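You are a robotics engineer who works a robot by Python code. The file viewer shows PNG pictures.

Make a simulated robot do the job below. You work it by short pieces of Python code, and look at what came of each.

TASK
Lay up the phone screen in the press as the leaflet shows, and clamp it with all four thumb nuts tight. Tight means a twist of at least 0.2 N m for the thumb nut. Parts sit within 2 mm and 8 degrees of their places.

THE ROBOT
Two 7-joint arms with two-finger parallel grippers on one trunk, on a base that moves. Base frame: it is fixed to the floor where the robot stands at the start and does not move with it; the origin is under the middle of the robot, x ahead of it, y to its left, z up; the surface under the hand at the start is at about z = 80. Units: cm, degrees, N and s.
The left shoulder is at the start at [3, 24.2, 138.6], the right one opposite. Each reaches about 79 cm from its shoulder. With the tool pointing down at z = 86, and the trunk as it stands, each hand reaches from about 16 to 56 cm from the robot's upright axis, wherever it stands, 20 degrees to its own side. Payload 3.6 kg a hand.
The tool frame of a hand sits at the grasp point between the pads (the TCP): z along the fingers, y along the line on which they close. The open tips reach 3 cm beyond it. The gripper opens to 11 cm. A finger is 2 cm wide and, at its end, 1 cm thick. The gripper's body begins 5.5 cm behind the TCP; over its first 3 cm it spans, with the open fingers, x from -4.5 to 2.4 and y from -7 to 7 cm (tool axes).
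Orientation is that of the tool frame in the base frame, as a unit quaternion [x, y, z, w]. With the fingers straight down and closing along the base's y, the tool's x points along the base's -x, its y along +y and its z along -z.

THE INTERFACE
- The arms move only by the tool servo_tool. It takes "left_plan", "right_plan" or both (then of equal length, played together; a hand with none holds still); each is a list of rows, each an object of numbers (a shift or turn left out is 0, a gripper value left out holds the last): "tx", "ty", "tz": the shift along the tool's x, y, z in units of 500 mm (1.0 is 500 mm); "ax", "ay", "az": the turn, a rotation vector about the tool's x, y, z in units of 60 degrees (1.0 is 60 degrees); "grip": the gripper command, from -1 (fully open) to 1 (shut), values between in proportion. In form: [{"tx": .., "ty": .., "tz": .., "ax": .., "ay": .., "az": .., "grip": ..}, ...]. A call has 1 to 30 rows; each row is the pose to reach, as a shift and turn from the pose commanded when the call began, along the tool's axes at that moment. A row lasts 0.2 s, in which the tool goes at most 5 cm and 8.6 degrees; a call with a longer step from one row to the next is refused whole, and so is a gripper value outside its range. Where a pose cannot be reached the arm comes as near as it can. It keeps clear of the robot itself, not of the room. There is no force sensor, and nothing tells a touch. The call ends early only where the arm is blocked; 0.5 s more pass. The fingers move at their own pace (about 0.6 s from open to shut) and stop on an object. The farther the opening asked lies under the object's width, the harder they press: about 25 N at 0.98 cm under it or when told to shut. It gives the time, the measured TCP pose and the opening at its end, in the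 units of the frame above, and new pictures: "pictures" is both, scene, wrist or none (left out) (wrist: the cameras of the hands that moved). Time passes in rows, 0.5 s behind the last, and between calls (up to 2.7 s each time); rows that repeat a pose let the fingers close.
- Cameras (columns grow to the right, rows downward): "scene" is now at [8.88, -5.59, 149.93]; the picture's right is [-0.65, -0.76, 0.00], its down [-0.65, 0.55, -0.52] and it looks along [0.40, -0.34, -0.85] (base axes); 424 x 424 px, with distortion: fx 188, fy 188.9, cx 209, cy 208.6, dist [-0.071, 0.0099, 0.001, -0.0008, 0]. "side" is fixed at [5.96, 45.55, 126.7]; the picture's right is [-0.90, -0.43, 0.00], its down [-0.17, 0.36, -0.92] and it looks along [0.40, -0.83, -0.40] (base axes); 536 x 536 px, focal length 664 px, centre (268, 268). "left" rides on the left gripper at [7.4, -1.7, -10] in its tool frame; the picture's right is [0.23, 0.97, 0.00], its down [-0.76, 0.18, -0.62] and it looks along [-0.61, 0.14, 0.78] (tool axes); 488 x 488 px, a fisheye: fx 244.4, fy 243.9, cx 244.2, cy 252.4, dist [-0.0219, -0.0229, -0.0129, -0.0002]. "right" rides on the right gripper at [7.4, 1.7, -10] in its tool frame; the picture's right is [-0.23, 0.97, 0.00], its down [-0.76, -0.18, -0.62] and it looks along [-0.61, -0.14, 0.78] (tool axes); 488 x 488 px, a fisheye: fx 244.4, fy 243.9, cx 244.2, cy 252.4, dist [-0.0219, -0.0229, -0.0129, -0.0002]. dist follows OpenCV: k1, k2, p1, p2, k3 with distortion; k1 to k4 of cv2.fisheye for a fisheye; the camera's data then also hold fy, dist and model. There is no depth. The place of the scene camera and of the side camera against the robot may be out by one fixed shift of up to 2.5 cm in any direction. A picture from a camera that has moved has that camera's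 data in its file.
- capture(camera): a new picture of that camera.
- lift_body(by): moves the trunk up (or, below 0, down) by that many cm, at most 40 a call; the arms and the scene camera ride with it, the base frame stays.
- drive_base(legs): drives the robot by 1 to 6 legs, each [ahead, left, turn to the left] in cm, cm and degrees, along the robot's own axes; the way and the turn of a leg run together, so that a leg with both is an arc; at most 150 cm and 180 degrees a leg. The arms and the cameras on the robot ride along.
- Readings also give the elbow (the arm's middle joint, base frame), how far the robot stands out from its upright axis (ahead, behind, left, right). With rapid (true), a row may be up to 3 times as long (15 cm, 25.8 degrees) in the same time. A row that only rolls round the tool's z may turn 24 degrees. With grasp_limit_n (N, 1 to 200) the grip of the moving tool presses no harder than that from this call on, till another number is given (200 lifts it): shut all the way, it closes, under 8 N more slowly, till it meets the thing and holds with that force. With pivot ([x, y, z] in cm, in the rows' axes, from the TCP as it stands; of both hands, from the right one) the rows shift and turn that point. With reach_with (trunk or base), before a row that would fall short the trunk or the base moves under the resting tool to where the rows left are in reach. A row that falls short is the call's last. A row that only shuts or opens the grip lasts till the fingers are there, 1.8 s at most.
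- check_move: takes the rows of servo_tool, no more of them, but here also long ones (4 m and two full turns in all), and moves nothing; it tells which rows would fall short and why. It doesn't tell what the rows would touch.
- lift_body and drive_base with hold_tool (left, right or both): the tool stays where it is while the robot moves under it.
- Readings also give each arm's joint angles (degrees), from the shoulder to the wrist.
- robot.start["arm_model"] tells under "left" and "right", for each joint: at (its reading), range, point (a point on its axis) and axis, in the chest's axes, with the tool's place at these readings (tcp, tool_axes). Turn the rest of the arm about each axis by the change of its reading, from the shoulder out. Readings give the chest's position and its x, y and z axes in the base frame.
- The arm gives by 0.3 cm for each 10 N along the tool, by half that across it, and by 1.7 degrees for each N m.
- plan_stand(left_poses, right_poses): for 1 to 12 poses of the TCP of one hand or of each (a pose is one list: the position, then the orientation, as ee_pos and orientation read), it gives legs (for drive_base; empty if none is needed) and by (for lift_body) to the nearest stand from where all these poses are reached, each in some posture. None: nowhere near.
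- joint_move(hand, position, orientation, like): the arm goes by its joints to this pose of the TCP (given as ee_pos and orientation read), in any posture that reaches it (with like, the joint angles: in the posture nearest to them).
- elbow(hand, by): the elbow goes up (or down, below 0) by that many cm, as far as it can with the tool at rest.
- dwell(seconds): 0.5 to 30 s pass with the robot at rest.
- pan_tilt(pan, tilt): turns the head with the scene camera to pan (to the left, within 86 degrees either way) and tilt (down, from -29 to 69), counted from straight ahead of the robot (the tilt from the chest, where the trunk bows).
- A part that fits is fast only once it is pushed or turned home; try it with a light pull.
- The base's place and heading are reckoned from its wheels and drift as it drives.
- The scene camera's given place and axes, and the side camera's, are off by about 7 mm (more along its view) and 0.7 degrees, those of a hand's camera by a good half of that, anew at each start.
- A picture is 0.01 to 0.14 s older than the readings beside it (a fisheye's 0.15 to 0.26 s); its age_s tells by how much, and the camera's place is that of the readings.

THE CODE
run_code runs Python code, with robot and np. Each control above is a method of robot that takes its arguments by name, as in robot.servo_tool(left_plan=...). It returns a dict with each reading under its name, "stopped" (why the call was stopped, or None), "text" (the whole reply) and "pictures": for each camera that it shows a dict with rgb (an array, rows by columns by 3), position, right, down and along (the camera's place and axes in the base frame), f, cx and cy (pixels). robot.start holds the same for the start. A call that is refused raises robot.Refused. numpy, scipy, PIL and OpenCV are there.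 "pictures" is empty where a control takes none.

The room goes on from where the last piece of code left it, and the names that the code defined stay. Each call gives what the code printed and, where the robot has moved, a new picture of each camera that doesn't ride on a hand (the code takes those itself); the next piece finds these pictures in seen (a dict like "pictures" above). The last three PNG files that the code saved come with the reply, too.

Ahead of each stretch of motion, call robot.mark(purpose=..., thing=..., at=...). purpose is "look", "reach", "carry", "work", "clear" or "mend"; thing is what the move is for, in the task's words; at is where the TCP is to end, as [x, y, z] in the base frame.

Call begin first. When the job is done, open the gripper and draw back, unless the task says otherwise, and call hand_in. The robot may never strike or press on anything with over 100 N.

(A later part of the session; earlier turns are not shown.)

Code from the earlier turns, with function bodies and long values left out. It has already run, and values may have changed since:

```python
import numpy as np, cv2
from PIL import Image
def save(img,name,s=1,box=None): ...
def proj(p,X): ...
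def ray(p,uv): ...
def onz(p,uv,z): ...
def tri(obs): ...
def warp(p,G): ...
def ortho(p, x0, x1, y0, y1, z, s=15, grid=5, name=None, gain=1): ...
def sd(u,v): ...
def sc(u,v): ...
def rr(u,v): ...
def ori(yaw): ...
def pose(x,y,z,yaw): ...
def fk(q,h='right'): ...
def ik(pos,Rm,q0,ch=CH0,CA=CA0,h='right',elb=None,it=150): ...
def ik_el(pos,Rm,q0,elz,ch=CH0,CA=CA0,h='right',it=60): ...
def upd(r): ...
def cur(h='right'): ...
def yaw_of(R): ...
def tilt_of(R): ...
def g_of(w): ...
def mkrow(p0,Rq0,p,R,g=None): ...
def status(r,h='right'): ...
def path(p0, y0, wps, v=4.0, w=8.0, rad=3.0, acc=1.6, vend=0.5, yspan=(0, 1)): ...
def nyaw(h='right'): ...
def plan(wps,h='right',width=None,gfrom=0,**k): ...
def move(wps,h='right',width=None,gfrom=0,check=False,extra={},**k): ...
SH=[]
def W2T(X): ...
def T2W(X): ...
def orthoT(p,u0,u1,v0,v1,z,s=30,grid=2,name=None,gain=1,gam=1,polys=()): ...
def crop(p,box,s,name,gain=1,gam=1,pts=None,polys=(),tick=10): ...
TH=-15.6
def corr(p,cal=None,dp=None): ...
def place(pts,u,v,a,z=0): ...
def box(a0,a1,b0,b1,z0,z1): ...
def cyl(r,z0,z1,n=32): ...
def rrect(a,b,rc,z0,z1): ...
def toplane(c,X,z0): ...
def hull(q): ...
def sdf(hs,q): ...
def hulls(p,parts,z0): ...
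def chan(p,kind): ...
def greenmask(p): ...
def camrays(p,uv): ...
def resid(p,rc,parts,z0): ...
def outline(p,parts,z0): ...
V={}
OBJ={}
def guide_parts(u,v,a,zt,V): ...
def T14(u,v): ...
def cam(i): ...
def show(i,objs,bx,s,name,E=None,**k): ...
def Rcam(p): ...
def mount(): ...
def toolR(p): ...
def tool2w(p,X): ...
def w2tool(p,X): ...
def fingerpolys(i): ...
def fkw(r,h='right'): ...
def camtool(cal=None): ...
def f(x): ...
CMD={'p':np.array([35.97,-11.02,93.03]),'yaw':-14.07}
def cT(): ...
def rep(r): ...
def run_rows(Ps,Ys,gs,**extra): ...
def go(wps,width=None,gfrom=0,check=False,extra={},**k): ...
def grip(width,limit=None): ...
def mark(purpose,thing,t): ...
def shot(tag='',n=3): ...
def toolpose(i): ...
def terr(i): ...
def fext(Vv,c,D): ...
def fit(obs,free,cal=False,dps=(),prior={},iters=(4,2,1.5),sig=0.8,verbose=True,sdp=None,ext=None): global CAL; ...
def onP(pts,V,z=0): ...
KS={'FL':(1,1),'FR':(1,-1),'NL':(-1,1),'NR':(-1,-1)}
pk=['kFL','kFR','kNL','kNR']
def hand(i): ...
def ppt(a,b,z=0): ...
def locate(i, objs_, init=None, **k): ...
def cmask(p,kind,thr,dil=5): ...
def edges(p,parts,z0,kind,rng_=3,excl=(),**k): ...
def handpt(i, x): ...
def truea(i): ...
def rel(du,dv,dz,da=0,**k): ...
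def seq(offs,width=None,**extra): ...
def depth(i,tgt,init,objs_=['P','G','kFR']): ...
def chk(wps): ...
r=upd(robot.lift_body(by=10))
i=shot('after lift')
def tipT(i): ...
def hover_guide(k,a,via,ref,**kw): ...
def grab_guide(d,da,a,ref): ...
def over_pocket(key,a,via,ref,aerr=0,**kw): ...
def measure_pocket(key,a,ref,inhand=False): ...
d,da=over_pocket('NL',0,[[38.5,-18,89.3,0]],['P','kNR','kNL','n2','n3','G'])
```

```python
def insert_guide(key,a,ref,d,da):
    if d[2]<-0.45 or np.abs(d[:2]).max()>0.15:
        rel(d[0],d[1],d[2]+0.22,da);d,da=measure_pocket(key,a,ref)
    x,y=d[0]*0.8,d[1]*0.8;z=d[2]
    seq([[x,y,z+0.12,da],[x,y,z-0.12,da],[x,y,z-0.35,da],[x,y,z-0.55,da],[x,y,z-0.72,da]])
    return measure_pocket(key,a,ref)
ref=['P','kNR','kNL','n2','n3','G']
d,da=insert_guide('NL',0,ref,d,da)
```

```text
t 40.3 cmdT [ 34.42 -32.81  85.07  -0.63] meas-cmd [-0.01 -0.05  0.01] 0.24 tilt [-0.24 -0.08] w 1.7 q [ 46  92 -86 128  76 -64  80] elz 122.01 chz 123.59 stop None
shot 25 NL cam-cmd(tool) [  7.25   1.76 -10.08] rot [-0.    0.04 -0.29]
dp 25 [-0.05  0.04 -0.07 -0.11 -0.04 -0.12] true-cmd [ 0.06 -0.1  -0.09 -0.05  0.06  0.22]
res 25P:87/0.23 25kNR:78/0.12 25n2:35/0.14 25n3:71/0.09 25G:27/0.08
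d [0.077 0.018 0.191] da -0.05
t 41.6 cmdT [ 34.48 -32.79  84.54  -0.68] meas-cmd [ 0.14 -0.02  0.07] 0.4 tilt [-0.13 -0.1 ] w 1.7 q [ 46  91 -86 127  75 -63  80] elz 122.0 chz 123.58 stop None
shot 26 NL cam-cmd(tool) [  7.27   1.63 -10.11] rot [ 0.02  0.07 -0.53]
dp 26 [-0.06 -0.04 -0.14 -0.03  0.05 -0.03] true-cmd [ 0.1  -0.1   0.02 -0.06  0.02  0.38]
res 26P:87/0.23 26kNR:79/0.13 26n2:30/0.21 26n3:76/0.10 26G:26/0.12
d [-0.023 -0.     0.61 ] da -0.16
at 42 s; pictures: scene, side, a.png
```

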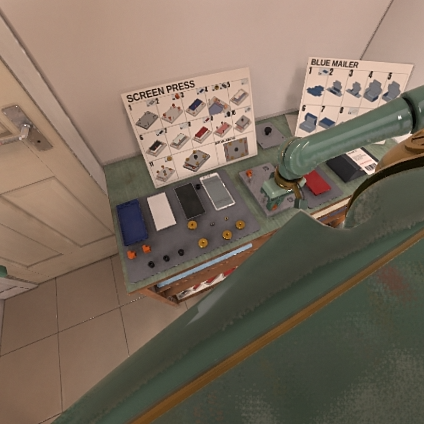

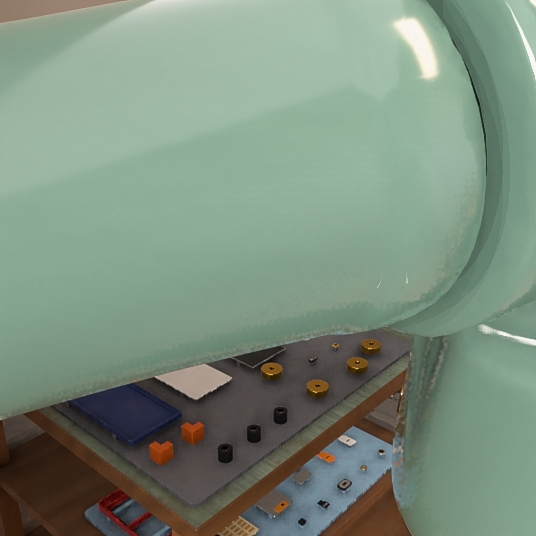

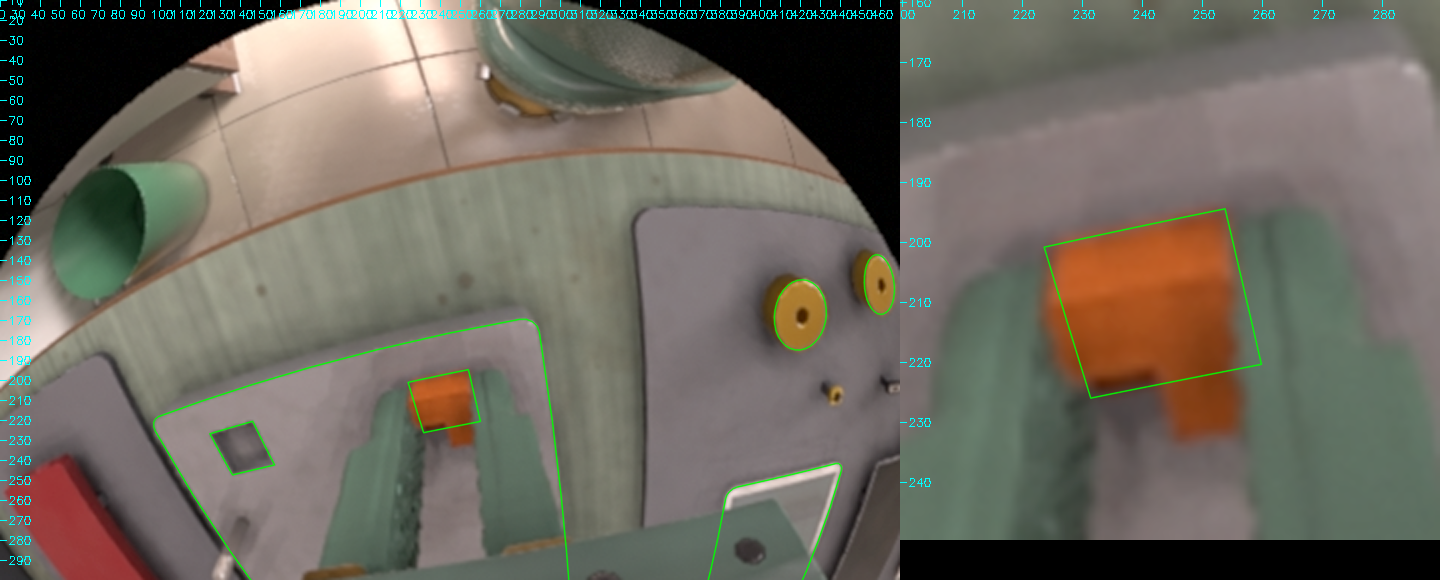

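```python
mark('clear','corner guide',[34.5,-32.8,89])
grip(2.8)
g='g1';mark('reach','corner guide',[V[g+'u'],V[g+'v'],84])
c=cT();go([[c[0],c[1],88.8,0],[38.5,-18,89,0],[V[g+'u'],V[g+'v'],88.5,0],[V[g+'u'],V[g+'v'],85.8,0]],width=3.2,gfrom=0.3,rad=2.5,v=4.5)
ims=[]
for k in range(8):
    r=robot.capture(camera='right');p=r['pictures']['right'];ims.append(cv2.cvtColor(np.array(p['rgb']),cv2.COLOR_RGB2GRAY).astype(np.float32)[60:180,150:350]);print(r['taken'],p['age_s'],p['position'])
for a in ims: print(np.round(cv2.phaseCorrelate(ims[-1].copy(),a.copy(),cv2.createHanningWindow((200,120),cv2.CV_32F))[0],2))
```

```text
t 42.1 cmdT [ 34.48 -32.79  84.54  -0.68] meas-cmd [-0.04  0.03 -0.02] -0.16 tilt [-0.13 -0.1 ] w 2.8 q [ 46  91 -86 128  75 -63  80] elz 122.0 chz 123.59 stop None
t 45.3 cmdT [37.62  8.12 85.8   0.  ] meas-cmd [ 0.16  0.02 -0.11] 0.2 tilt [0. 0.] w 3.2 q [  64   17  -87   99   92 -107  131] elz 106.82 chz 123.58 stop None
 0.204 [31.84  1.42 95.81]
 0.204 [31.84  1.42 95.81]
 0.204 [31.84  1.42 95.81]
 0.204 [31.84  1.42 95.81]
 0.204 [31.84  1.42 95.81]
 0.204 [31.84  1.42 95.81]
 0.204 [31.84  1.42 95.81]
 0.204 [31.84  1.42 95.81]
[-0.04  0.02]
[-0.02 -0.04]
[-0.01 -0.01]
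[-0.01  0.03]
[0.03 0.01]
[-0.07  0.02]
[-0.01  0.02]
[-0. -0.]
at 45 s; pictures: scene, side
```

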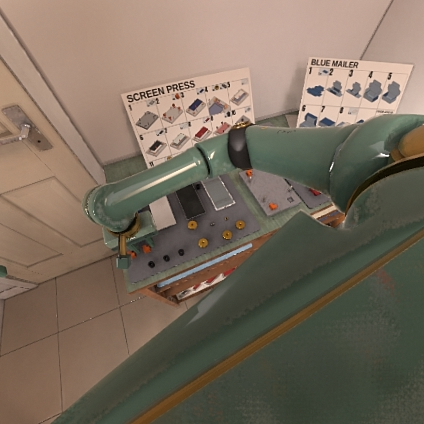

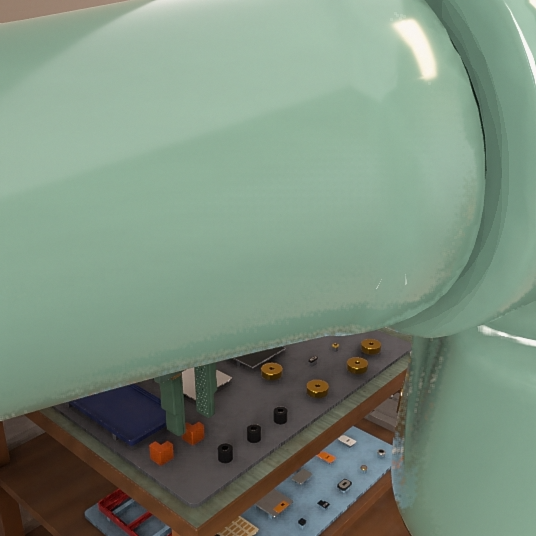

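```python
i=shot('g1 hover');a=cv2.cvtColor(SH[i]['rgb'],cv2.COLOR_RGB2GRAY).astype(np.float32)[60:180,150:350]
print(np.round(cv2.phaseCorrelate(ims[-1].copy(),a.copy(),cv2.createHanningWindow((200,120),cv2.CV_32F))[0],2),SH[i]['position'],SH[i]['age_s'])
def go(wps,width=None,gfrom=0,check=False,extra={},hold=1,**k):
    wps=[np.r_[T2W(np.array(a[:3],float)),(a[3] if len(a)>3 else 0)+TH] for a in wps]
    Ps,Ys=path(CMD['p'],CMD['yaw'],wps,**k)
    if hold:
        # soft landing: the last step is split so that the final row is a tiny one
        pp,yp=(Ps[-2],Ys[-2]) if len(Ps)>1 else (CMD['p'],CMD['yaw'])
        Ps=np.vstack([Ps[:-1],Ps[-1]+0.06*(pp-Ps[-1]),Ps[-1]]);Ys=np.r_[Ys[:-1],Ys[-1]+0.06*(yp-Ys[-1]),Ys[-1]]
    n=len(Ps)
    if check:
        st=int(np.ceil(n/30));idx=list(range(n-1,-1,-st))[::-1]
        print(n,robot.check_move(right_plan=[mkrow(CMD['p'],ori(CMD['yaw']),Ps[i],ori(Ys[i])) for i in idx])['text']);return
    return run_rows(Ps,Ys,[g_of(width) if (width is not None and i>=gfrom*n) else None for i in range(n)],**extra)
ref=['g0','w','n0','n1'];locate(i,ref,init=[0,0,-0.1,0])
E=fit([(i,g)],[g+'u',g+'v',g+'a'],iters=(3,1.5))
d=np.array([V[g+'u'],V[g+'v'],V['gz']-0.95])-tipT(i);da=V[g+'a']-truea(i);print('to go',np.round(d,2),round(da,2))
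show(i,ref+[g],(100,110,400,310),4,'a.png',gam=0.8);
```

```text
shot 27 g1 hover cam-cmd(tool) [  7.34   1.81 -10.01] rot [-0.07 -0.04 -0.13]
[-0.01  0.01] [31.84  1.42 95.81] 0.204
dp 27 [ 0.02  0.06  0.07 -0.13  0.02  0.08] true-cmd [-0.05  0.    0.04  0.07  0.03  0.2 ]
res 27g0:104/0.13 27w:25/0.17 27n0:58/0.15 27n1:60/0.12
g1u=37.613(0.01) g1v=8.098(0.01) g1a=-0.471(0.68)
res 27g1:113/0.10
to go [ 0.04 -0.02 -1.88] -0.67
at 45 s; pictures: a.png
```

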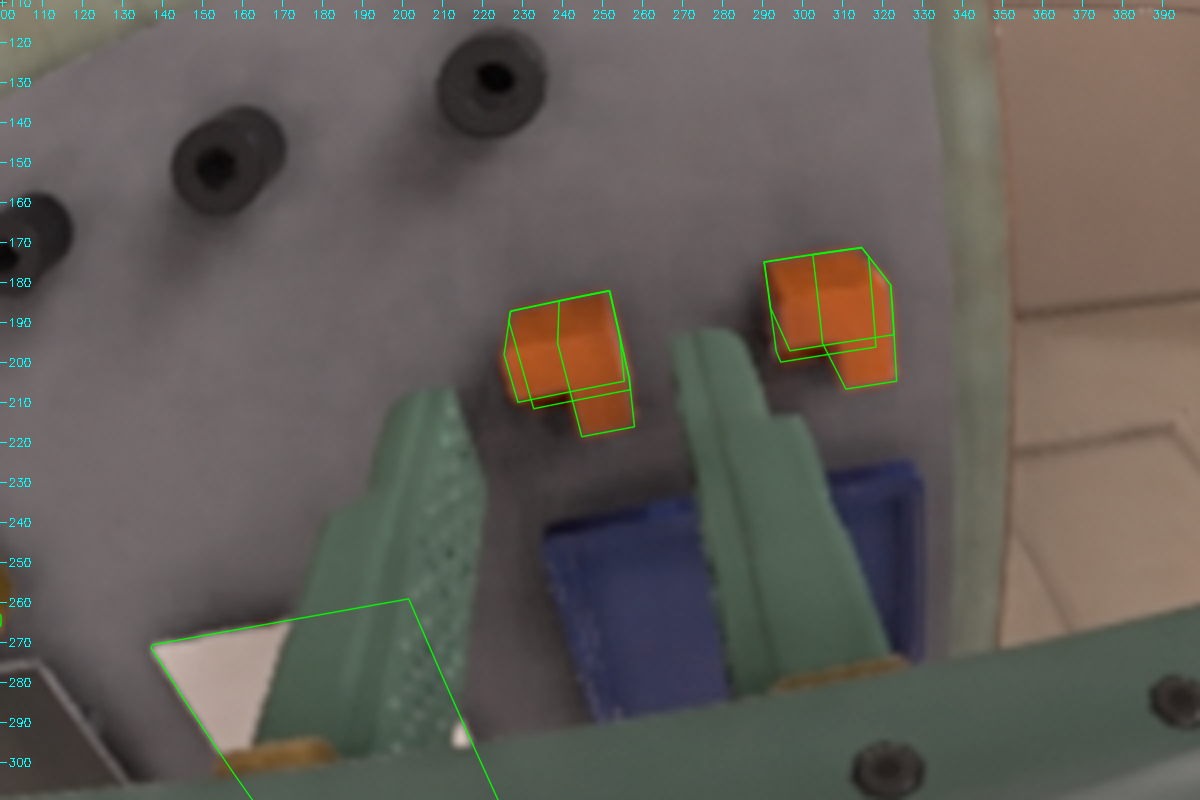

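```python
d[2]=-1.76
grab_guide(d,-0.3,0,['g0','n0','n1','w'])
ref=['P','kNR','kFR']
d,da=over_pocket('NR',90,[[38.5,-18,89.3,0]],ref,aerr=0.4,yspan=(0.05,0.88))
```

```text
t 46.1 cmdT [37.66  8.1  84.04 -0.3 ] meas-cmd [ 0.04  0.13 -0.04] -0.08 tilt [-0.11  0.02] w 3.2 q [  62   16  -87   96   90 -105  129] elz 105.99 chz 123.57 stop None
t 46.7 cmdT [37.66  8.1  84.04 -0.3 ] meas-cmd [ 0.04 -0.05 -0.05] 0.03 tilt [-0.11  0.02] w 1.72 q [  62   16  -87   97   90 -105  129] elz 106.13 chz 123.57 stop None
shot 28 gripped cam-cmd(tool) [ 7.35  1.69 -9.9 ] rot [-0.01  0.09  0.06]
dp 28 [ 0.07  0.01  0.11 -0.04  0.15  0.04] true-cmd [-0.04 -0.   -0.12  0.07  0.12  0.04]
hz -2.0087020464444407
t 50.5 cmdT [ 34.44 -40.2   85.73  89.95] meas-cmd [ 0.09  0.   -0.  ] 0.13 tilt [-0.18 -0.14] w 1.72 q [ 42 101 -85 121  82 -52 -30] elz 125.82 chz 123.55 stop None
shot 29 NR cam-cmd(tool) [  7.25   1.67 -10.02] rot [-0.16  0.16 -0.15]
dp 29 [-0.04 -0.05 -0.09 -0.1  -0.25  0.08] true-cmd [ 0.07 -0.14  0.02 -0.18  0.11  0.06]
res 29P:99/0.10 29kNR:19/0.41 29kFR:52/0.20
hu=0.017(0.01) hv=0.023(0.01)
res 30hg:178/0.26
d [-0.027  0.123 -0.67 ] da -0.46
at 51 s; pictures: scene, side, a.png
```

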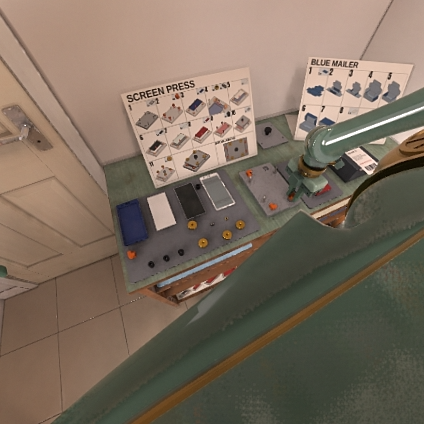

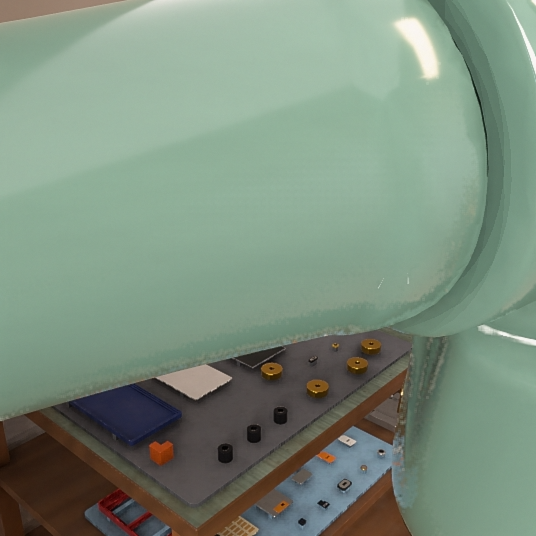

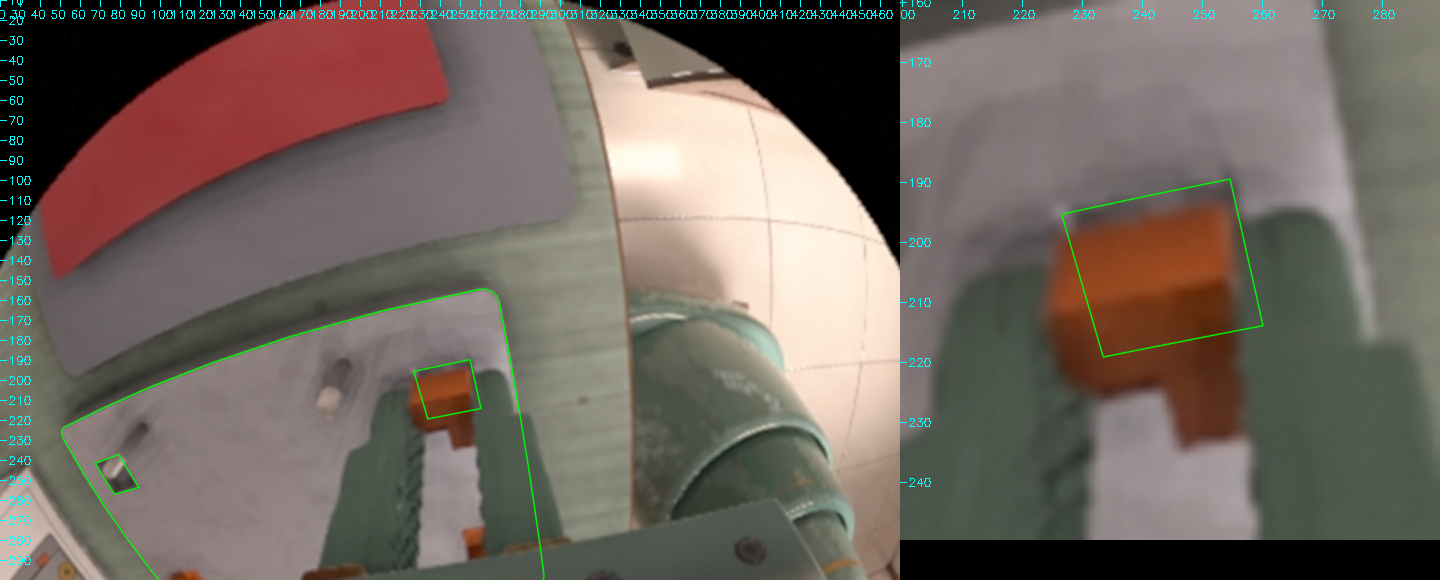

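```python
def insert_guide(key,a,ref,d,da):
    if d[2]<-0.45 or np.abs(d[:2]).max()>0.15:
        rel(d[0],d[1],d[2]+0.22,da);d,da=measure_pocket(key,a,ref)
    x,y=d[0]*0.8,d[1]*0.8;z=d[2]
    seq([[x,y,z+0.12,da],[x,y,z-0.12,da],[x,y,z-0.4,da],[x,y,z-0.68,da],[x,y,z-0.72,da]])
    return measure_pocket(key,a,ref)
d,da=insert_guide('NR',90,ref,d,da)
```

```text
t 51.1 cmdT [ 34.41 -40.08  85.28  89.49] meas-cmd [0.02 0.1  0.01] 0.11 tilt [-0.27 -0.21] w 1.72 q [ 41 100 -85 121  81 -52 -29] elz 125.62 chz 123.55 stop None
shot 31 NR cam-cmd(tool) [  7.32   1.7  -10.08] rot [-0.26  0.08 -0.06]
dp 31 [-0.01 -0.07  0.2  -0.02 -0.24  0.05] true-cmd [ 0.12 -0.16  0.06 -0.07  0.19  0.26]
res 31P:99/0.09 31kNR:3/0.50 31kFR:47/0.24
d [-0.043  0.024 -0.255] da -0.2
t 52.3 cmdT [ 34.37 -40.06  84.31  89.29] meas-cmd [0.06 0.03 0.3 ] 0.21 tilt [-0.09 -0.07] w 1.72 q [ 41  99 -85 120  80 -51 -29] elz 125.25 chz 123.61 stop None
shot 32 NR cam-cmd(tool) [  7.24   1.67 -10.32] rot [-0.27  0.03 -0.18]
dp 32 [-0.03 -0.04  0.06 -0.09 -0.29 -0.03] true-cmd [ 0.07 -0.14  0.22 -0.04  0.22  0.24]
res 32P:102/0.09 32kFR:50/0.23
d [ 0.036 -0.02   0.551] da 0.02
at 52 s; pictures: scene, side, a.png
```

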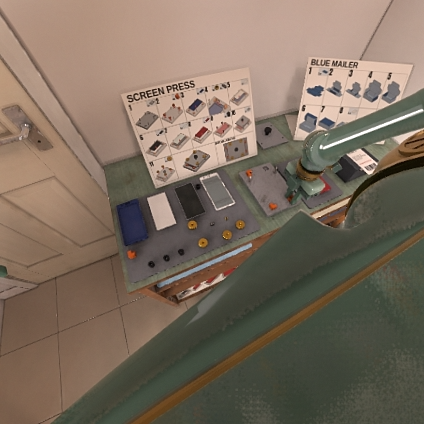

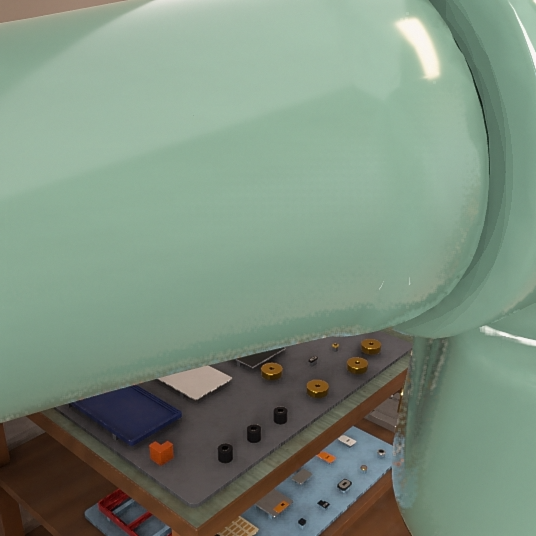

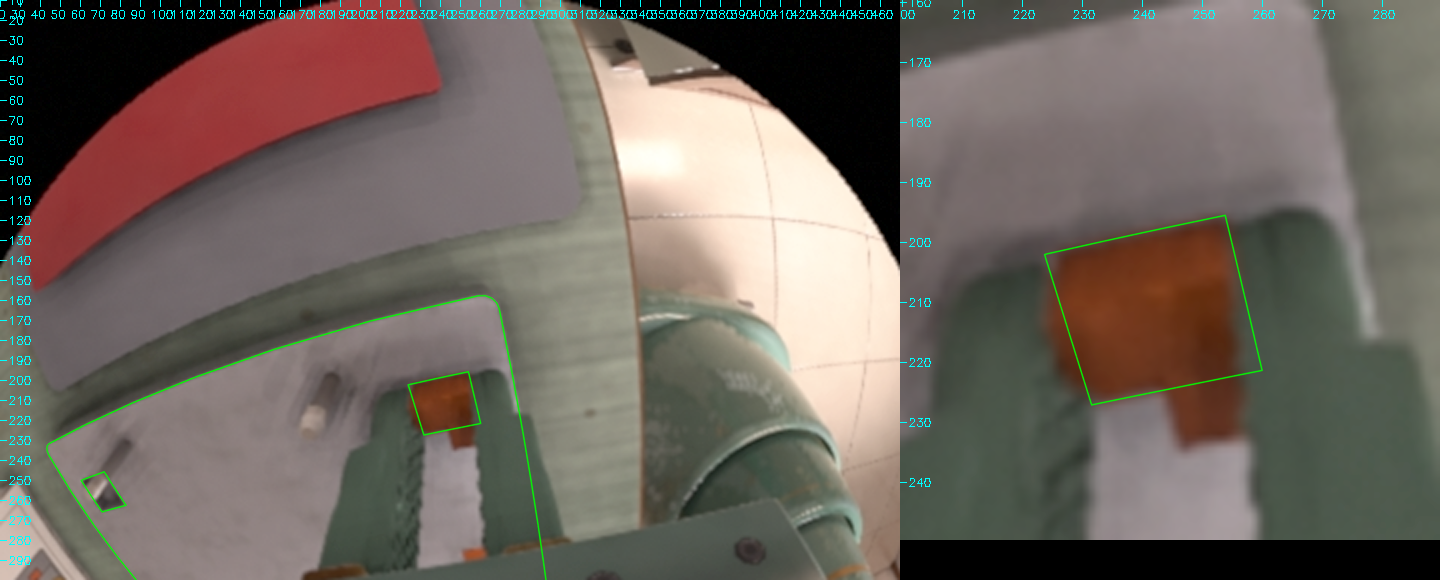

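```python
V.update(Fu=48.4,Fv=10.2,Fa=-0.4,Fz=81.5,Fl=7.7,Fw=3.7,FH=0.6)
OBJ['F']=(lambda V:[place(rrect(V['Fl'],V['Fw'],0.3,-V['FH'],0),V['Fu'],V['Fv'],V['Fa'],V['Fz'])],81.4,'blue',{'step':3,'thr':0.006})
E=fit([(i,'F') for i in (0,1,2,3,21,22,27,28)],['Fu','Fv','Fa','Fz','Fl','Fw','FH'],iters=(5,3,2),prior={'FH':0.2})
A=show(1,['F'],(260,140,350,240),7,None,gam=0.6);B=show(27,['F'],(225,205,345,305),7,None,gam=0.6);Image.fromarray(np.hstack([A,B])).save('a.png')
```

```text
Fu=48.341(0.04) Fv=10.321(0.02) Fa=-0.438(0.13) Fz=81.490(0.04) Fl=7.632(0.03) Fw=3.597(0.01) FH=0.489(0.05)
res 0F:45/0.22 1F:65/0.19 2F:55/0.26 3F:55/0.34 21F:35/0.17 22F:35/0.17 27F:49/0.36 28F:39/0.26
at 52 s; pictures: a.png
```

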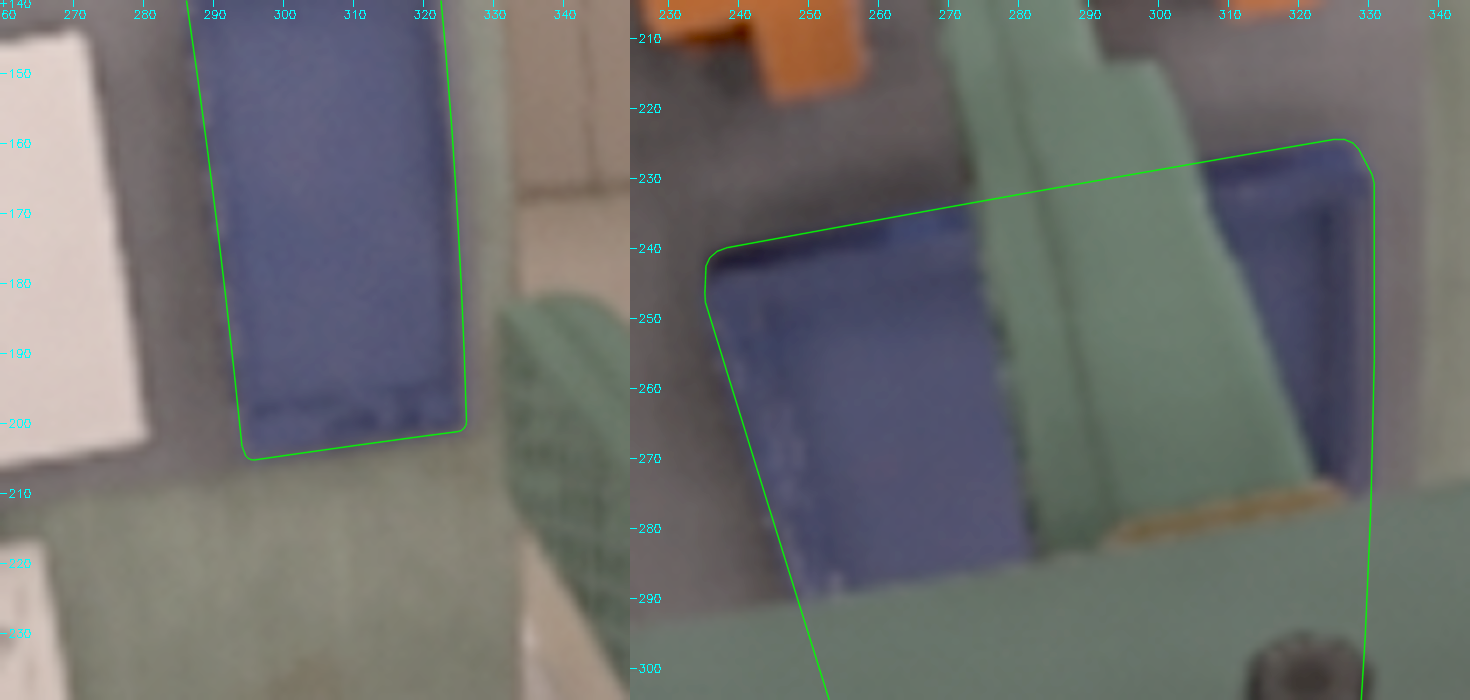

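```python
V.update(sr=0.75,sH=1.5,sz=81.6)
for k,(u,v) in enumerate([(32.5,7.7),(32.5,3.5),(32.5,-0.65),(51.3,-13.6)]):
    V['s%du'%k]=u;V['s%dv'%k]=v
    OBJ['s%d'%k]=(lambda V,k=k:[place(cyl(V['sr'],-V['sH'],0),V['s%du'%k],V['s%dv'%k],0,V['sz'])],81,'dark',{'thr':0.008})
E=fit([(i,'s%d'%k) for i in (0,1,2,3,21,27) for k in range(3)]+[(4,'s2'),(5,'s2')],['sr','sH','sz']+['s%d%s'%(k,c) for k in range(3) for c in 'uv'],iters=(5,3,2))
E=fit([(i,'s3') for i in (0,1,2,6,20)],['s3u','s3v'],iters=(5,3,2))
mark('clear','corner guide',[34.4,-40,89])
grip(2.6)
g='g0';mark('reach','corner guide',[V[g+'u'],V[g+'v'],84])
c=cT();go([[c[0],c[1],88.8,0],[38.5,-18,89,0],[V[g+'u'],V[g+'v'],88.5,0],[V[g+'u'],V[g+'v'],85.8,89.5]],rad=2.5,v=4.5)
i=shot('g0 hover');ref=['F','w','s0','s1','s2'];locate(i,ref,init=[0,0,-0.1,0])
E=fit([(i,g)],[g+'u',g+'v',g+'a'],iters=(3,1.5))
d=np.array([V[g+'u'],V[g+'v'],V['gz']-0.95])-tipT(i);da=V[g+'a']+90-truea(i);print('to go',np.round(d,2),round(da,2))
show(i,ref+[g],(20,10,470,300),3,'a.png',gam=0.7);
```

```text
sr=0.788(0.00) sH=1.314(0.02) sz=81.571(0.01) s0u=32.591(0.01) s0v=8.101(0.01) s1u=32.572(0.01) s1v=3.687(0.01) s2u=32.546(0.01) s2v=-0.722(0.01)
res 0s0:17/0.43 0s1:21/0.41 0s2:21/0.30 1s0:18/0.22 1s1:18/0.18 1s2:18/0.28 2s0:37/0.18 2s1:36/0.18 2s2:39/0.29 3s0:53/0.12 3s1:53/0.16 3s2:57/0.24 21s0:56/0.15 21s1:59/0.20 21s2:59/0.15 27s0:58/0.23 27s1:57/0.13 27s2:57/0.17 4s2:56/0.20 5s2:64/0.17
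s3u=52.431(0.02) s3v=-13.962(0.02)
res 0s3:18/0.28 1s3:17/0.32 2s3:33/0.32 6s3:32/0.30 20s3:29/0.27
time: 53.2
left_ee_pos: [43.98, 27.91, 101.09]
left_orientation: [0.0, 1.0, 0.001, -0.001]
left_width: 10.99
left_joint angles: [86.9, 58.3, -84.7, 111.8, 119.5, -108.8, 88.3]
left_elbow: [24.36, 49.03, 120.7]
right_ee_pos: [22.48, -47.85, 84.59]
right_orientation: [-0.602, 0.799, 0.0, -0.001]
right_width: 2.58
right_joint angles: [40.8, 99.2, -85.3, 120.1, 80.4, -50.8, -29.3]
right_elbow: [4.86, -55.31, 125.25]
right joints allow a turn about the tool's z of: [200.0, -140.0]
trunk travel left (down, up): [-35.0, 41.4]
robot x, y, heading: [0.02, 0.25, -0.1]
stands out: [49.4, 27.4, 55.9, 61.5]
chest position: [3.9, 0.04, 123.58]
chest axes: [[0.9943, 0.0002, -0.107], [-0.0002, 1.0, 0.0], [0.107, 0.0001, 0.9943]]
head pan, tilt: [-40.5, 58.4]
stopped in row 1 (right hand): the arm was blocked; the commanded pose is now the measured one
t 53.2 cmdT [ 34.37 -40.06  84.31  89.29] meas-cmd [0.14 0.02 0.28] 0.3 tilt [-0.09 -0.07] w 2.58 q [ 41  99 -85 120  80 -51 -29] elz 125.25 chz 123.58 stop stopped in row 1 (right hand): the arm was blocked; the commanded pose is now the measured one
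Traceback (most recent call last):
  File "code42", line 9, in <module>
    grip(2.6)
    ~~~~^^^^^
  File "code15", line 24, in grip
    return run_rows([CMD['p']],[CMD['yaw']],[g_of(width)],**({} if limit is None else {'grasp_limit_n':limit}))
  File "code15", line 14, in run_rows
    if r['stopped'] or 'short' in r['text']: print(r['text']);rep(r);raise RuntimeError('stopped')
                                                                     ^^^^^^^^^^^^^^^^^^^^^^^^^^^^^
RuntimeError: stopped
at 53 s; pictures: scene, side
```

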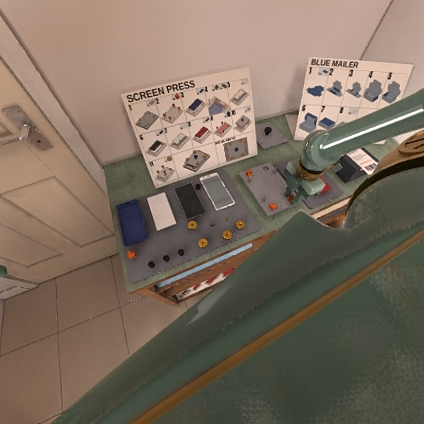

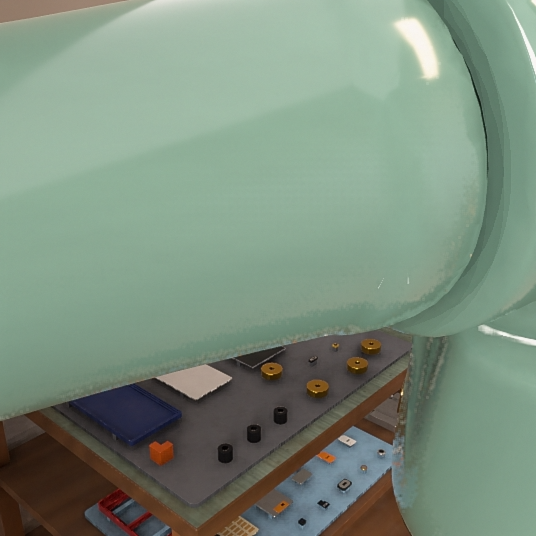

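```python
p_,R_=cur();CMD['p']=p_.copy();CMD['yaw']=yaw_of(R_)
i=shot('NR released');locate(i,['P','kFR'],init=[0,-0.15,-0.05,0]);print(tipT(i),V['Pz'],truea(i))
A=crop(SH[i],(180,165,310,260),5,None,gam=0.7,polys=outline(cam(i),OBJ['kNR'][0](V),81.3));B=crop(SH[32],(180,165,310,260),5,None,gam=0.7);Image.fromarray(np.hstack([A,B])).save('a.png')
V.update(xu=ppt(-V['ku'],-V['kv'])[0],xv=ppt(-V['ku'],-V['kv'])[1],xa=89.6,xz=82.45)
OBJ['x']=(lambda V:guide_parts(V['xu'],V['xv'],V['xa'],V['xz'],V|{'gH':V['xz']-V['Pz'],'gb':0.01}),82,'orange',{'step':1})
fit([(i,'x')],['xu','xv','xz'],iters=(3,2));print(ppt(-V['ku'],-V['kv']));show(i,['x'],(180,165,310,260),8,'b.png',gam=0.7);
```

```text
shot 33 NR released cam-cmd(tool) [  7.28   1.88 -10.06] rot [-0.13  0.05  0.  ]
dp 33 [-0.02  0.   -0.01 -0.01 -0.35 -0.1 ] true-cmd [ 0.01 -0.22 -0.1  -0.06  0.13 -0.01]
res 33P:97/0.09 33kFR:49/0.11
[ 34.53124369 -40.25896961  81.48769564] 81.2759801620206 89.58440637863293
xu=34.467(0.01) xv=-40.240(0.01) xz=82.483(0.02)
res 33x:207/0.24
[ 34.45603328 -40.20165028  81.27598016]
at 53 s; pictures: a.png, b.png
```

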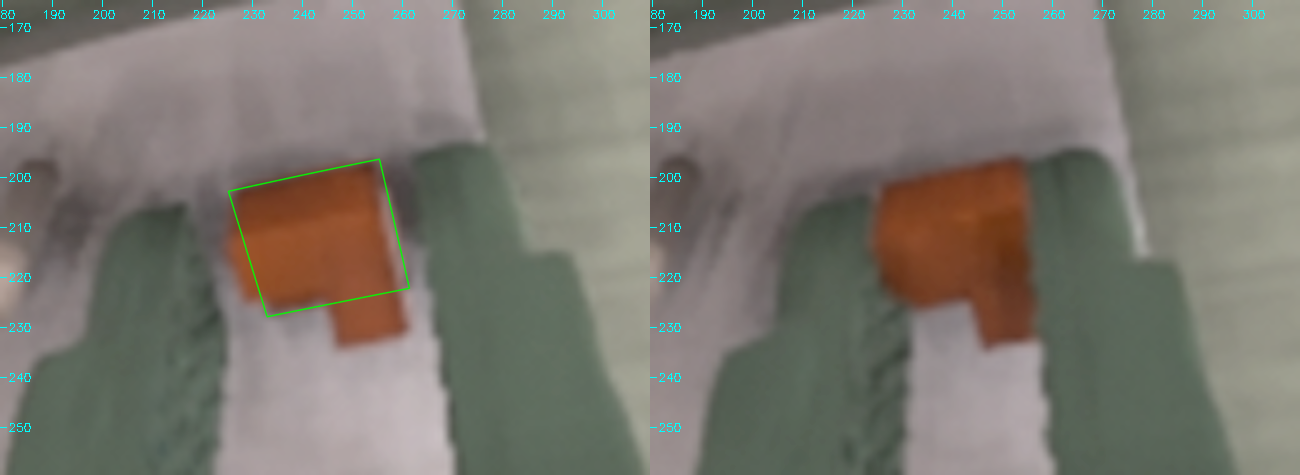

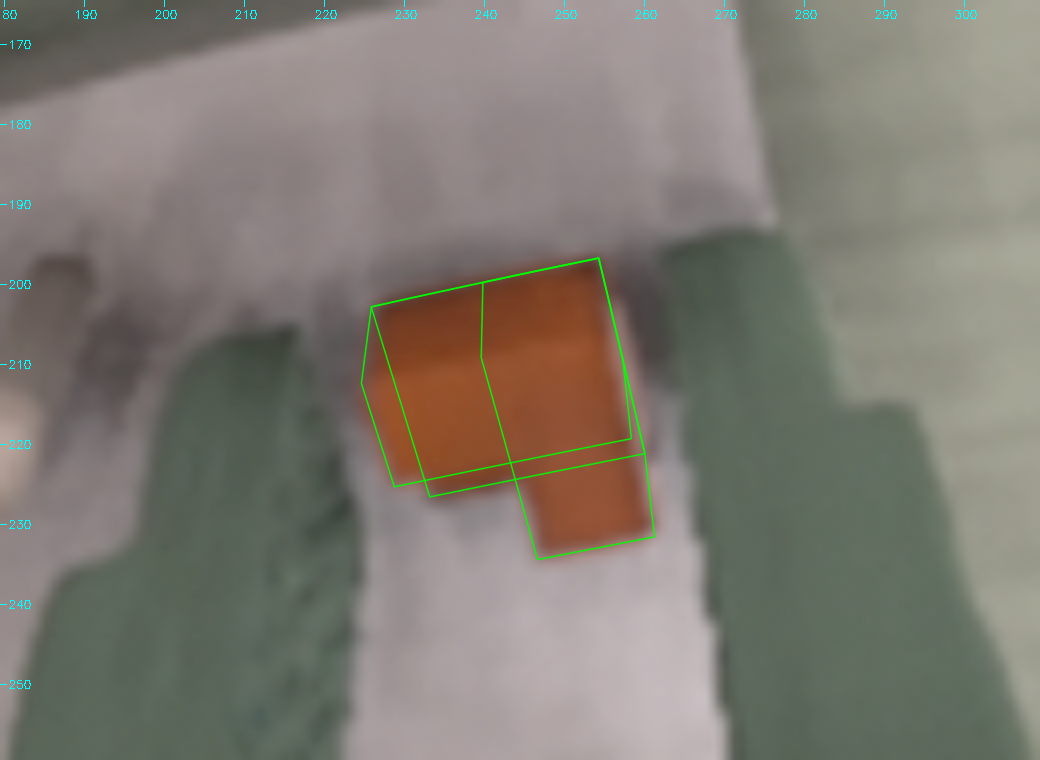

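```python
mark('look','fingertip height over the press base',cT()+[0,0,-0.2,0])
z0=tipT(i)[2]
seq([[0,0,-0.2],[0,0,-0.22]])
j=shot('touch');locate(j,['P','kFR'],init=[0,-0.2,0.05,0]);print(z0,tipT(j),V['Pz'],tipT(32))
```

```text
t 53.7 cmdT [ 34.52 -40.04  84.37  89.59] meas-cmd [-0.01 -0.    0.22] -0.09 tilt [-0.02 -0.16] w 2.6 q [ 41  99 -85 120  80 -51 -29] elz 125.25 chz 123.59 stop None
shot 34 touch cam-cmd(tool) [  7.26   1.91 -10.28] rot [-0.01  0.1   0.03]
dp 34 [-0.03  0.   -0.01 -0.02 -0.35 -0.1 ] true-cmd [-0.   -0.21  0.11 -0.13  0.01 -0.04]
res 34P:96/0.08 34kFR:49/0.15
81.48769564361345 [ 34.51581172 -40.2569796   81.48382513] 81.2759801620206 [ 34.44643861 -40.19813155  81.5331349 ]
at 54 s; pictures: scene, side
```

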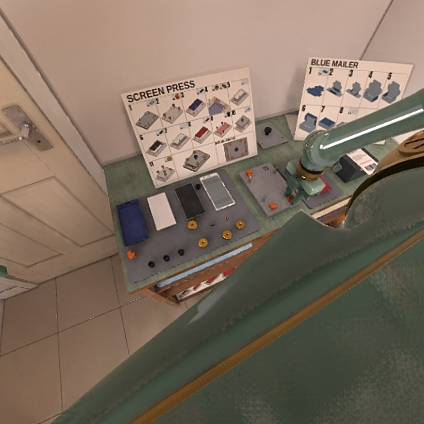

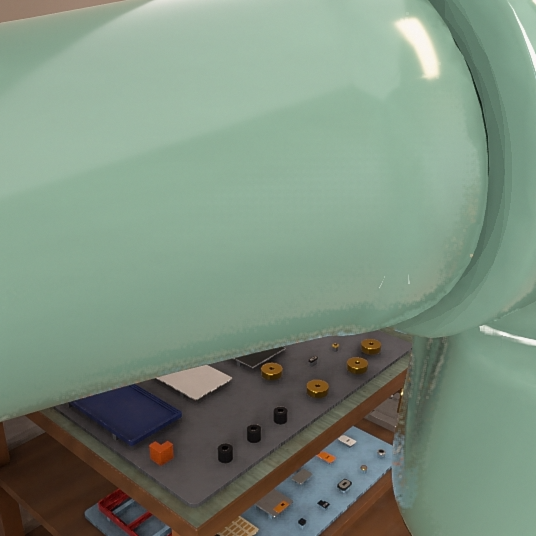

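```python
TIP=3.21
def tipT(i): return handpt(i,[0,0,-TIP])
g='g0';mark('reach','corner guide',[V[g+'u'],V[g+'v'],84.5])
c=cT();go([[c[0],c[1],88.8,0],[38.5,-18,89,0],[V[g+'u'],V[g+'v'],88.5,0],[V[g+'u']+0.05,V[g+'v']+0.1,86,89.5]],rad=2.5,v=4.5,width=2.9,gfrom=0.3)
i=shot('g0 hover');ref=['F','w','s0','s1','s2'];locate(i,ref,init=[0,-0.1,-0.1,0])
E=fit([(i,g)],[g+'u',g+'v',g+'a'],iters=(3,1.5))
d=np.array([V[g+'u'],V[g+'v'],V['gz']-0.75])-tipT(i);da=V[g+'a']+90-truea(i);print('to go',np.round(d,2),round(da,2))
show(i,ref+[g],(20,10,470,300),3,'a.png',gam=0.7);
```

```text
t 57.5 cmdT [37.69 12.65 86.   89.5 ] meas-cmd [-0.09  0.14 -0.02] 0.09 tilt [-0.25 -0.05] w 2.92 q [  62    8  -83   90   92 -111   42] elz 105.98 chz 123.56 stop None
shot 35 g0 hover cam-cmd(tool) [ 7.13  1.85 -9.96] rot [-0.2   0.14  0.05]
dp 35 [-0.03 -0.08  0.12 -0.11 -0.06 -0.03] true-cmd [-0.14  0.16 -0.15 -0.15  0.11  0.07]
res 35F:169/0.24 35w:73/0.20 35s0:57/0.14 35s1:49/0.27 35s2:4/0.73
g0u=37.624(0.01) g0v=12.522(0.01) g0a=-0.355(0.76)
res 35g0:121/0.22
to go [ 0.07 -0.28 -1.48] 0.08
at 58 s; pictures: scene, side, a.png
```

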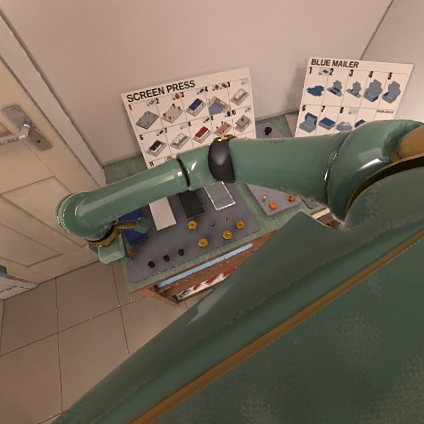

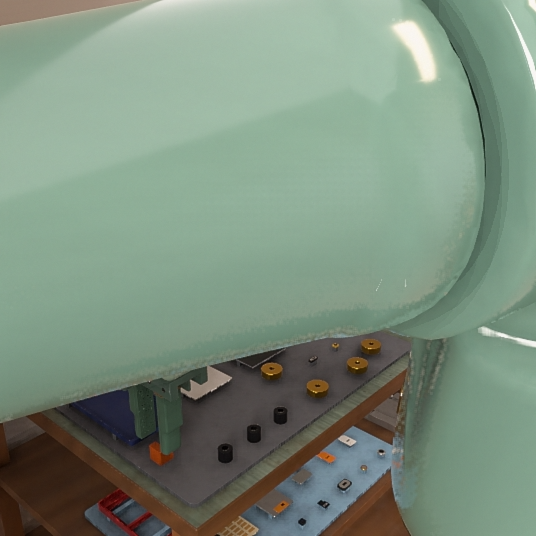

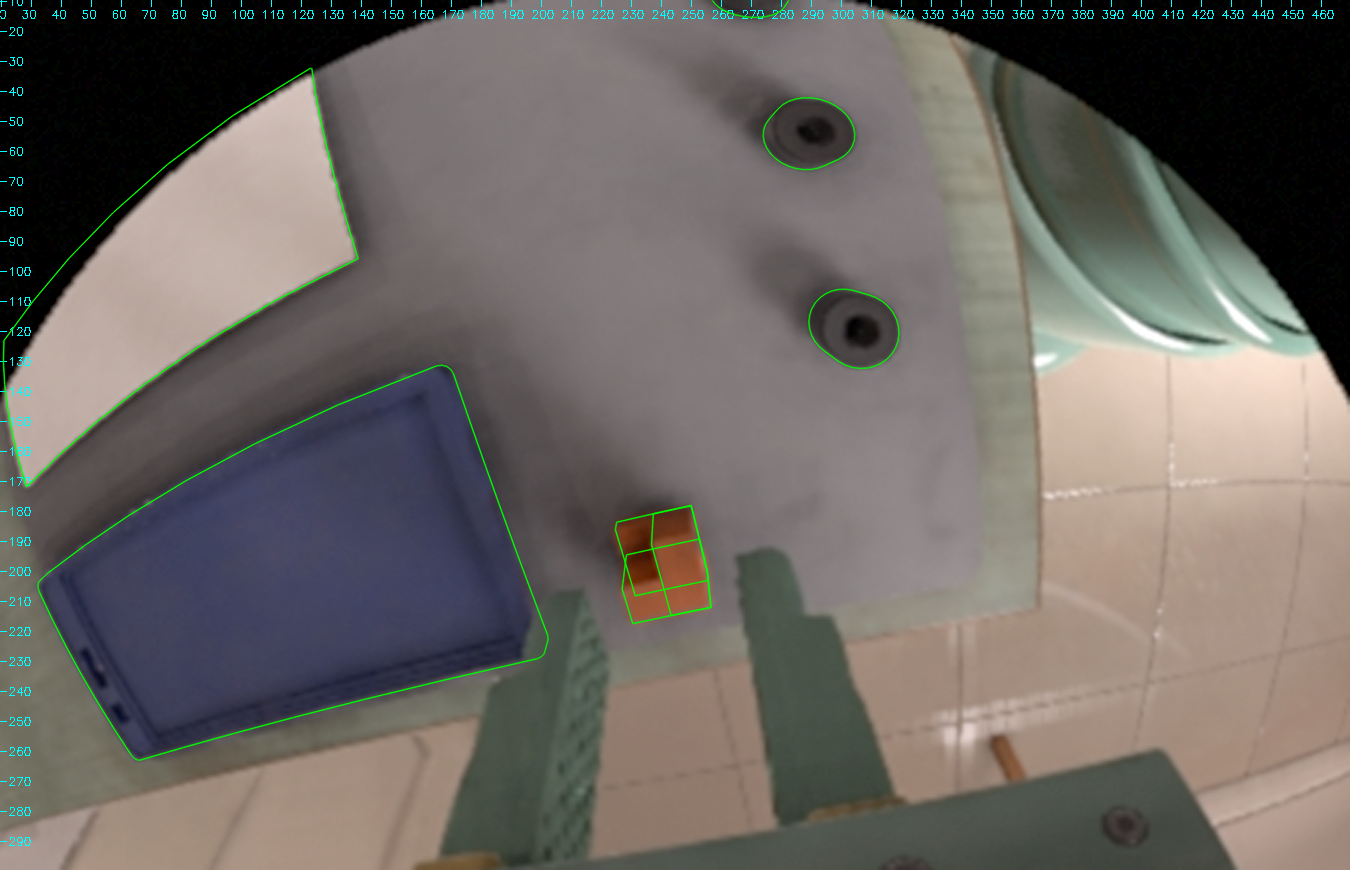

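```python
def grab_guide(d,da,a,ref):
    rel(d[0],d[1],d[2],da,v=1.2,hold=0);r=grip(0)
    assert 1.55<r['right_width']<1.85
    i=shot('gripped');locate(i,ref,init=[0,0,-0.1,0],verbose=2)
    V['hz']=V['gz']-(tipT(i)[2]+TIP);V['hu']=V['hv']=0.;V['ha']=-a;print('hz',V['hz'])
grab_guide(d,0,90,['F','w','s0','s1'])
c=cT();go([[c[0],c[1],89.3,0],[49.7,-40.3,89.3,0],[49.7,-40.3,86.3,-90.5]],rad=2.5,v=4.5,yspan=(0.04,0.95),check=True,w=8.4)
```

```text
t 58.2 cmdT [37.76 12.37 84.52 89.5 ] meas-cmd [ 0.    0.11 -0.01] 0.09 tilt [-0.25 -0.05] w 2.92 q [  61    8  -84   88   90 -109   39] elz 105.42 chz 123.56 stop None
t 58.8 cmdT [37.76 12.37 84.52 89.5 ] meas-cmd [ 0.04  0.13 -0.05] 0.09 tilt [-0.25 -0.05] w 1.72 q [  60    8  -83   88   90 -109   39] elz 105.13 chz 123.56 stop None
shot 36 gripped cam-cmd(tool) [  7.3    1.81 -10.12] rot [-0.26  0.26  0.01]
dp 36 [-0.01 -0.22  0.04 -0.   -0.04 -0.18] true-cmd [-0.02  0.01 -0.15 -0.21  0.05  0.03]
hz -2.4575149916227588
26 every row is in reach
at 59 s; pictures: scene, side
```

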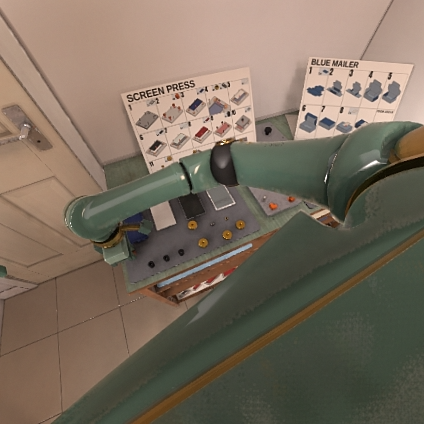

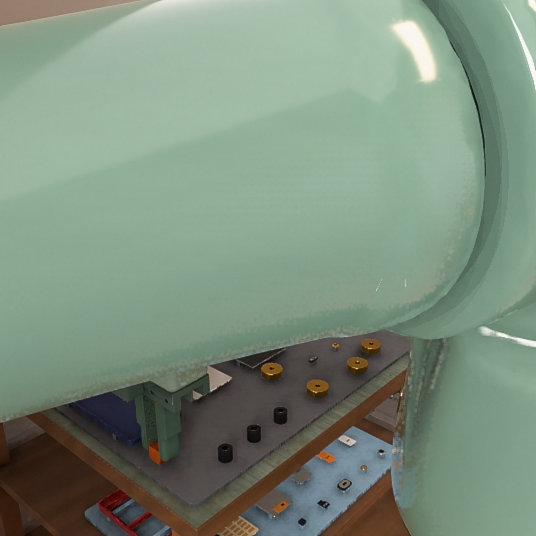

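```python
def over_pocket(key,a,via,ref,aerr=0,zc=90,**kw):
    t=ppt(KS[key][0]*V['ku'],KS[key][1]*V['kv']);z=V['Pz']+0.55+1.8-V['hz']+0.1
    mark('carry','corner guide',[t[0],t[1],z-1.15]);c=cT()
    go([[c[0],c[1],zc,0]]+via+[[t[0]-0.02,t[1]+0.15,zc,0],[t[0]-0.02,t[1]+0.15,z,a+V['Pa']+aerr]],rad=2.5,v=4.5,**kw)
    return measure_pocket(key,a,ref,True)
for k,(a_,b_) in KS.items():
    V['c%su'%k],V['c%sv'%k]=ppt(a_*V['ku'],b_*V['kv'])[:2];V['c%sa'%k]={'NL':0,'NR':90,'FR':180,'FL':-90}[k]+V['Pa']
    OBJ['c'+k]=(lambda V,k=k:guide_parts(V['c%su'%k],V['c%sv'%k],V['c%sa'%k],V['Pz']+V['cH'],V|{'gH':V['cH'],'gb':0.01}),82,'orange',{'step':1.2})
V['cH']=1.2
ref=['P','kFR','cFL','cNR']
d,da=over_pocket('FR',-90,[],ref,aerr=-0.3,yspan=(0.04,0.93),w=8.4)
```

```text
t 64.5 cmdT [ 49.72 -40.17  86.18 -90.75] meas-cmd [-0.11  0.03  0.04] 0.18 tilt [ 0.07 -0.09] w 1.72 q [ 52  82 -74  93 102 -73 139] elz 119.1 chz 123.7 stop None
shot 37 FR cam-cmd(tool) [ 7.34  1.5  -9.9 ] rot [-0.18 -0.04 -0.04]
dp 37 [-0.1  -0.01 -0.    0.27 -0.09  0.05] true-cmd [ 0.   -0.09 -0.11 -0.14 -0.21  0.03]
res 37P:174/0.15 37kFR:23/0.44 37cFL:139/0.16 37cNR:95/0.29
hu=0.136(0.01) hv=-0.012(0.01)
res 38hg:157/0.25
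d [ 0.029  0.083 -0.544] da 0.27
at 65 s; pictures: scene, side, a.png
```

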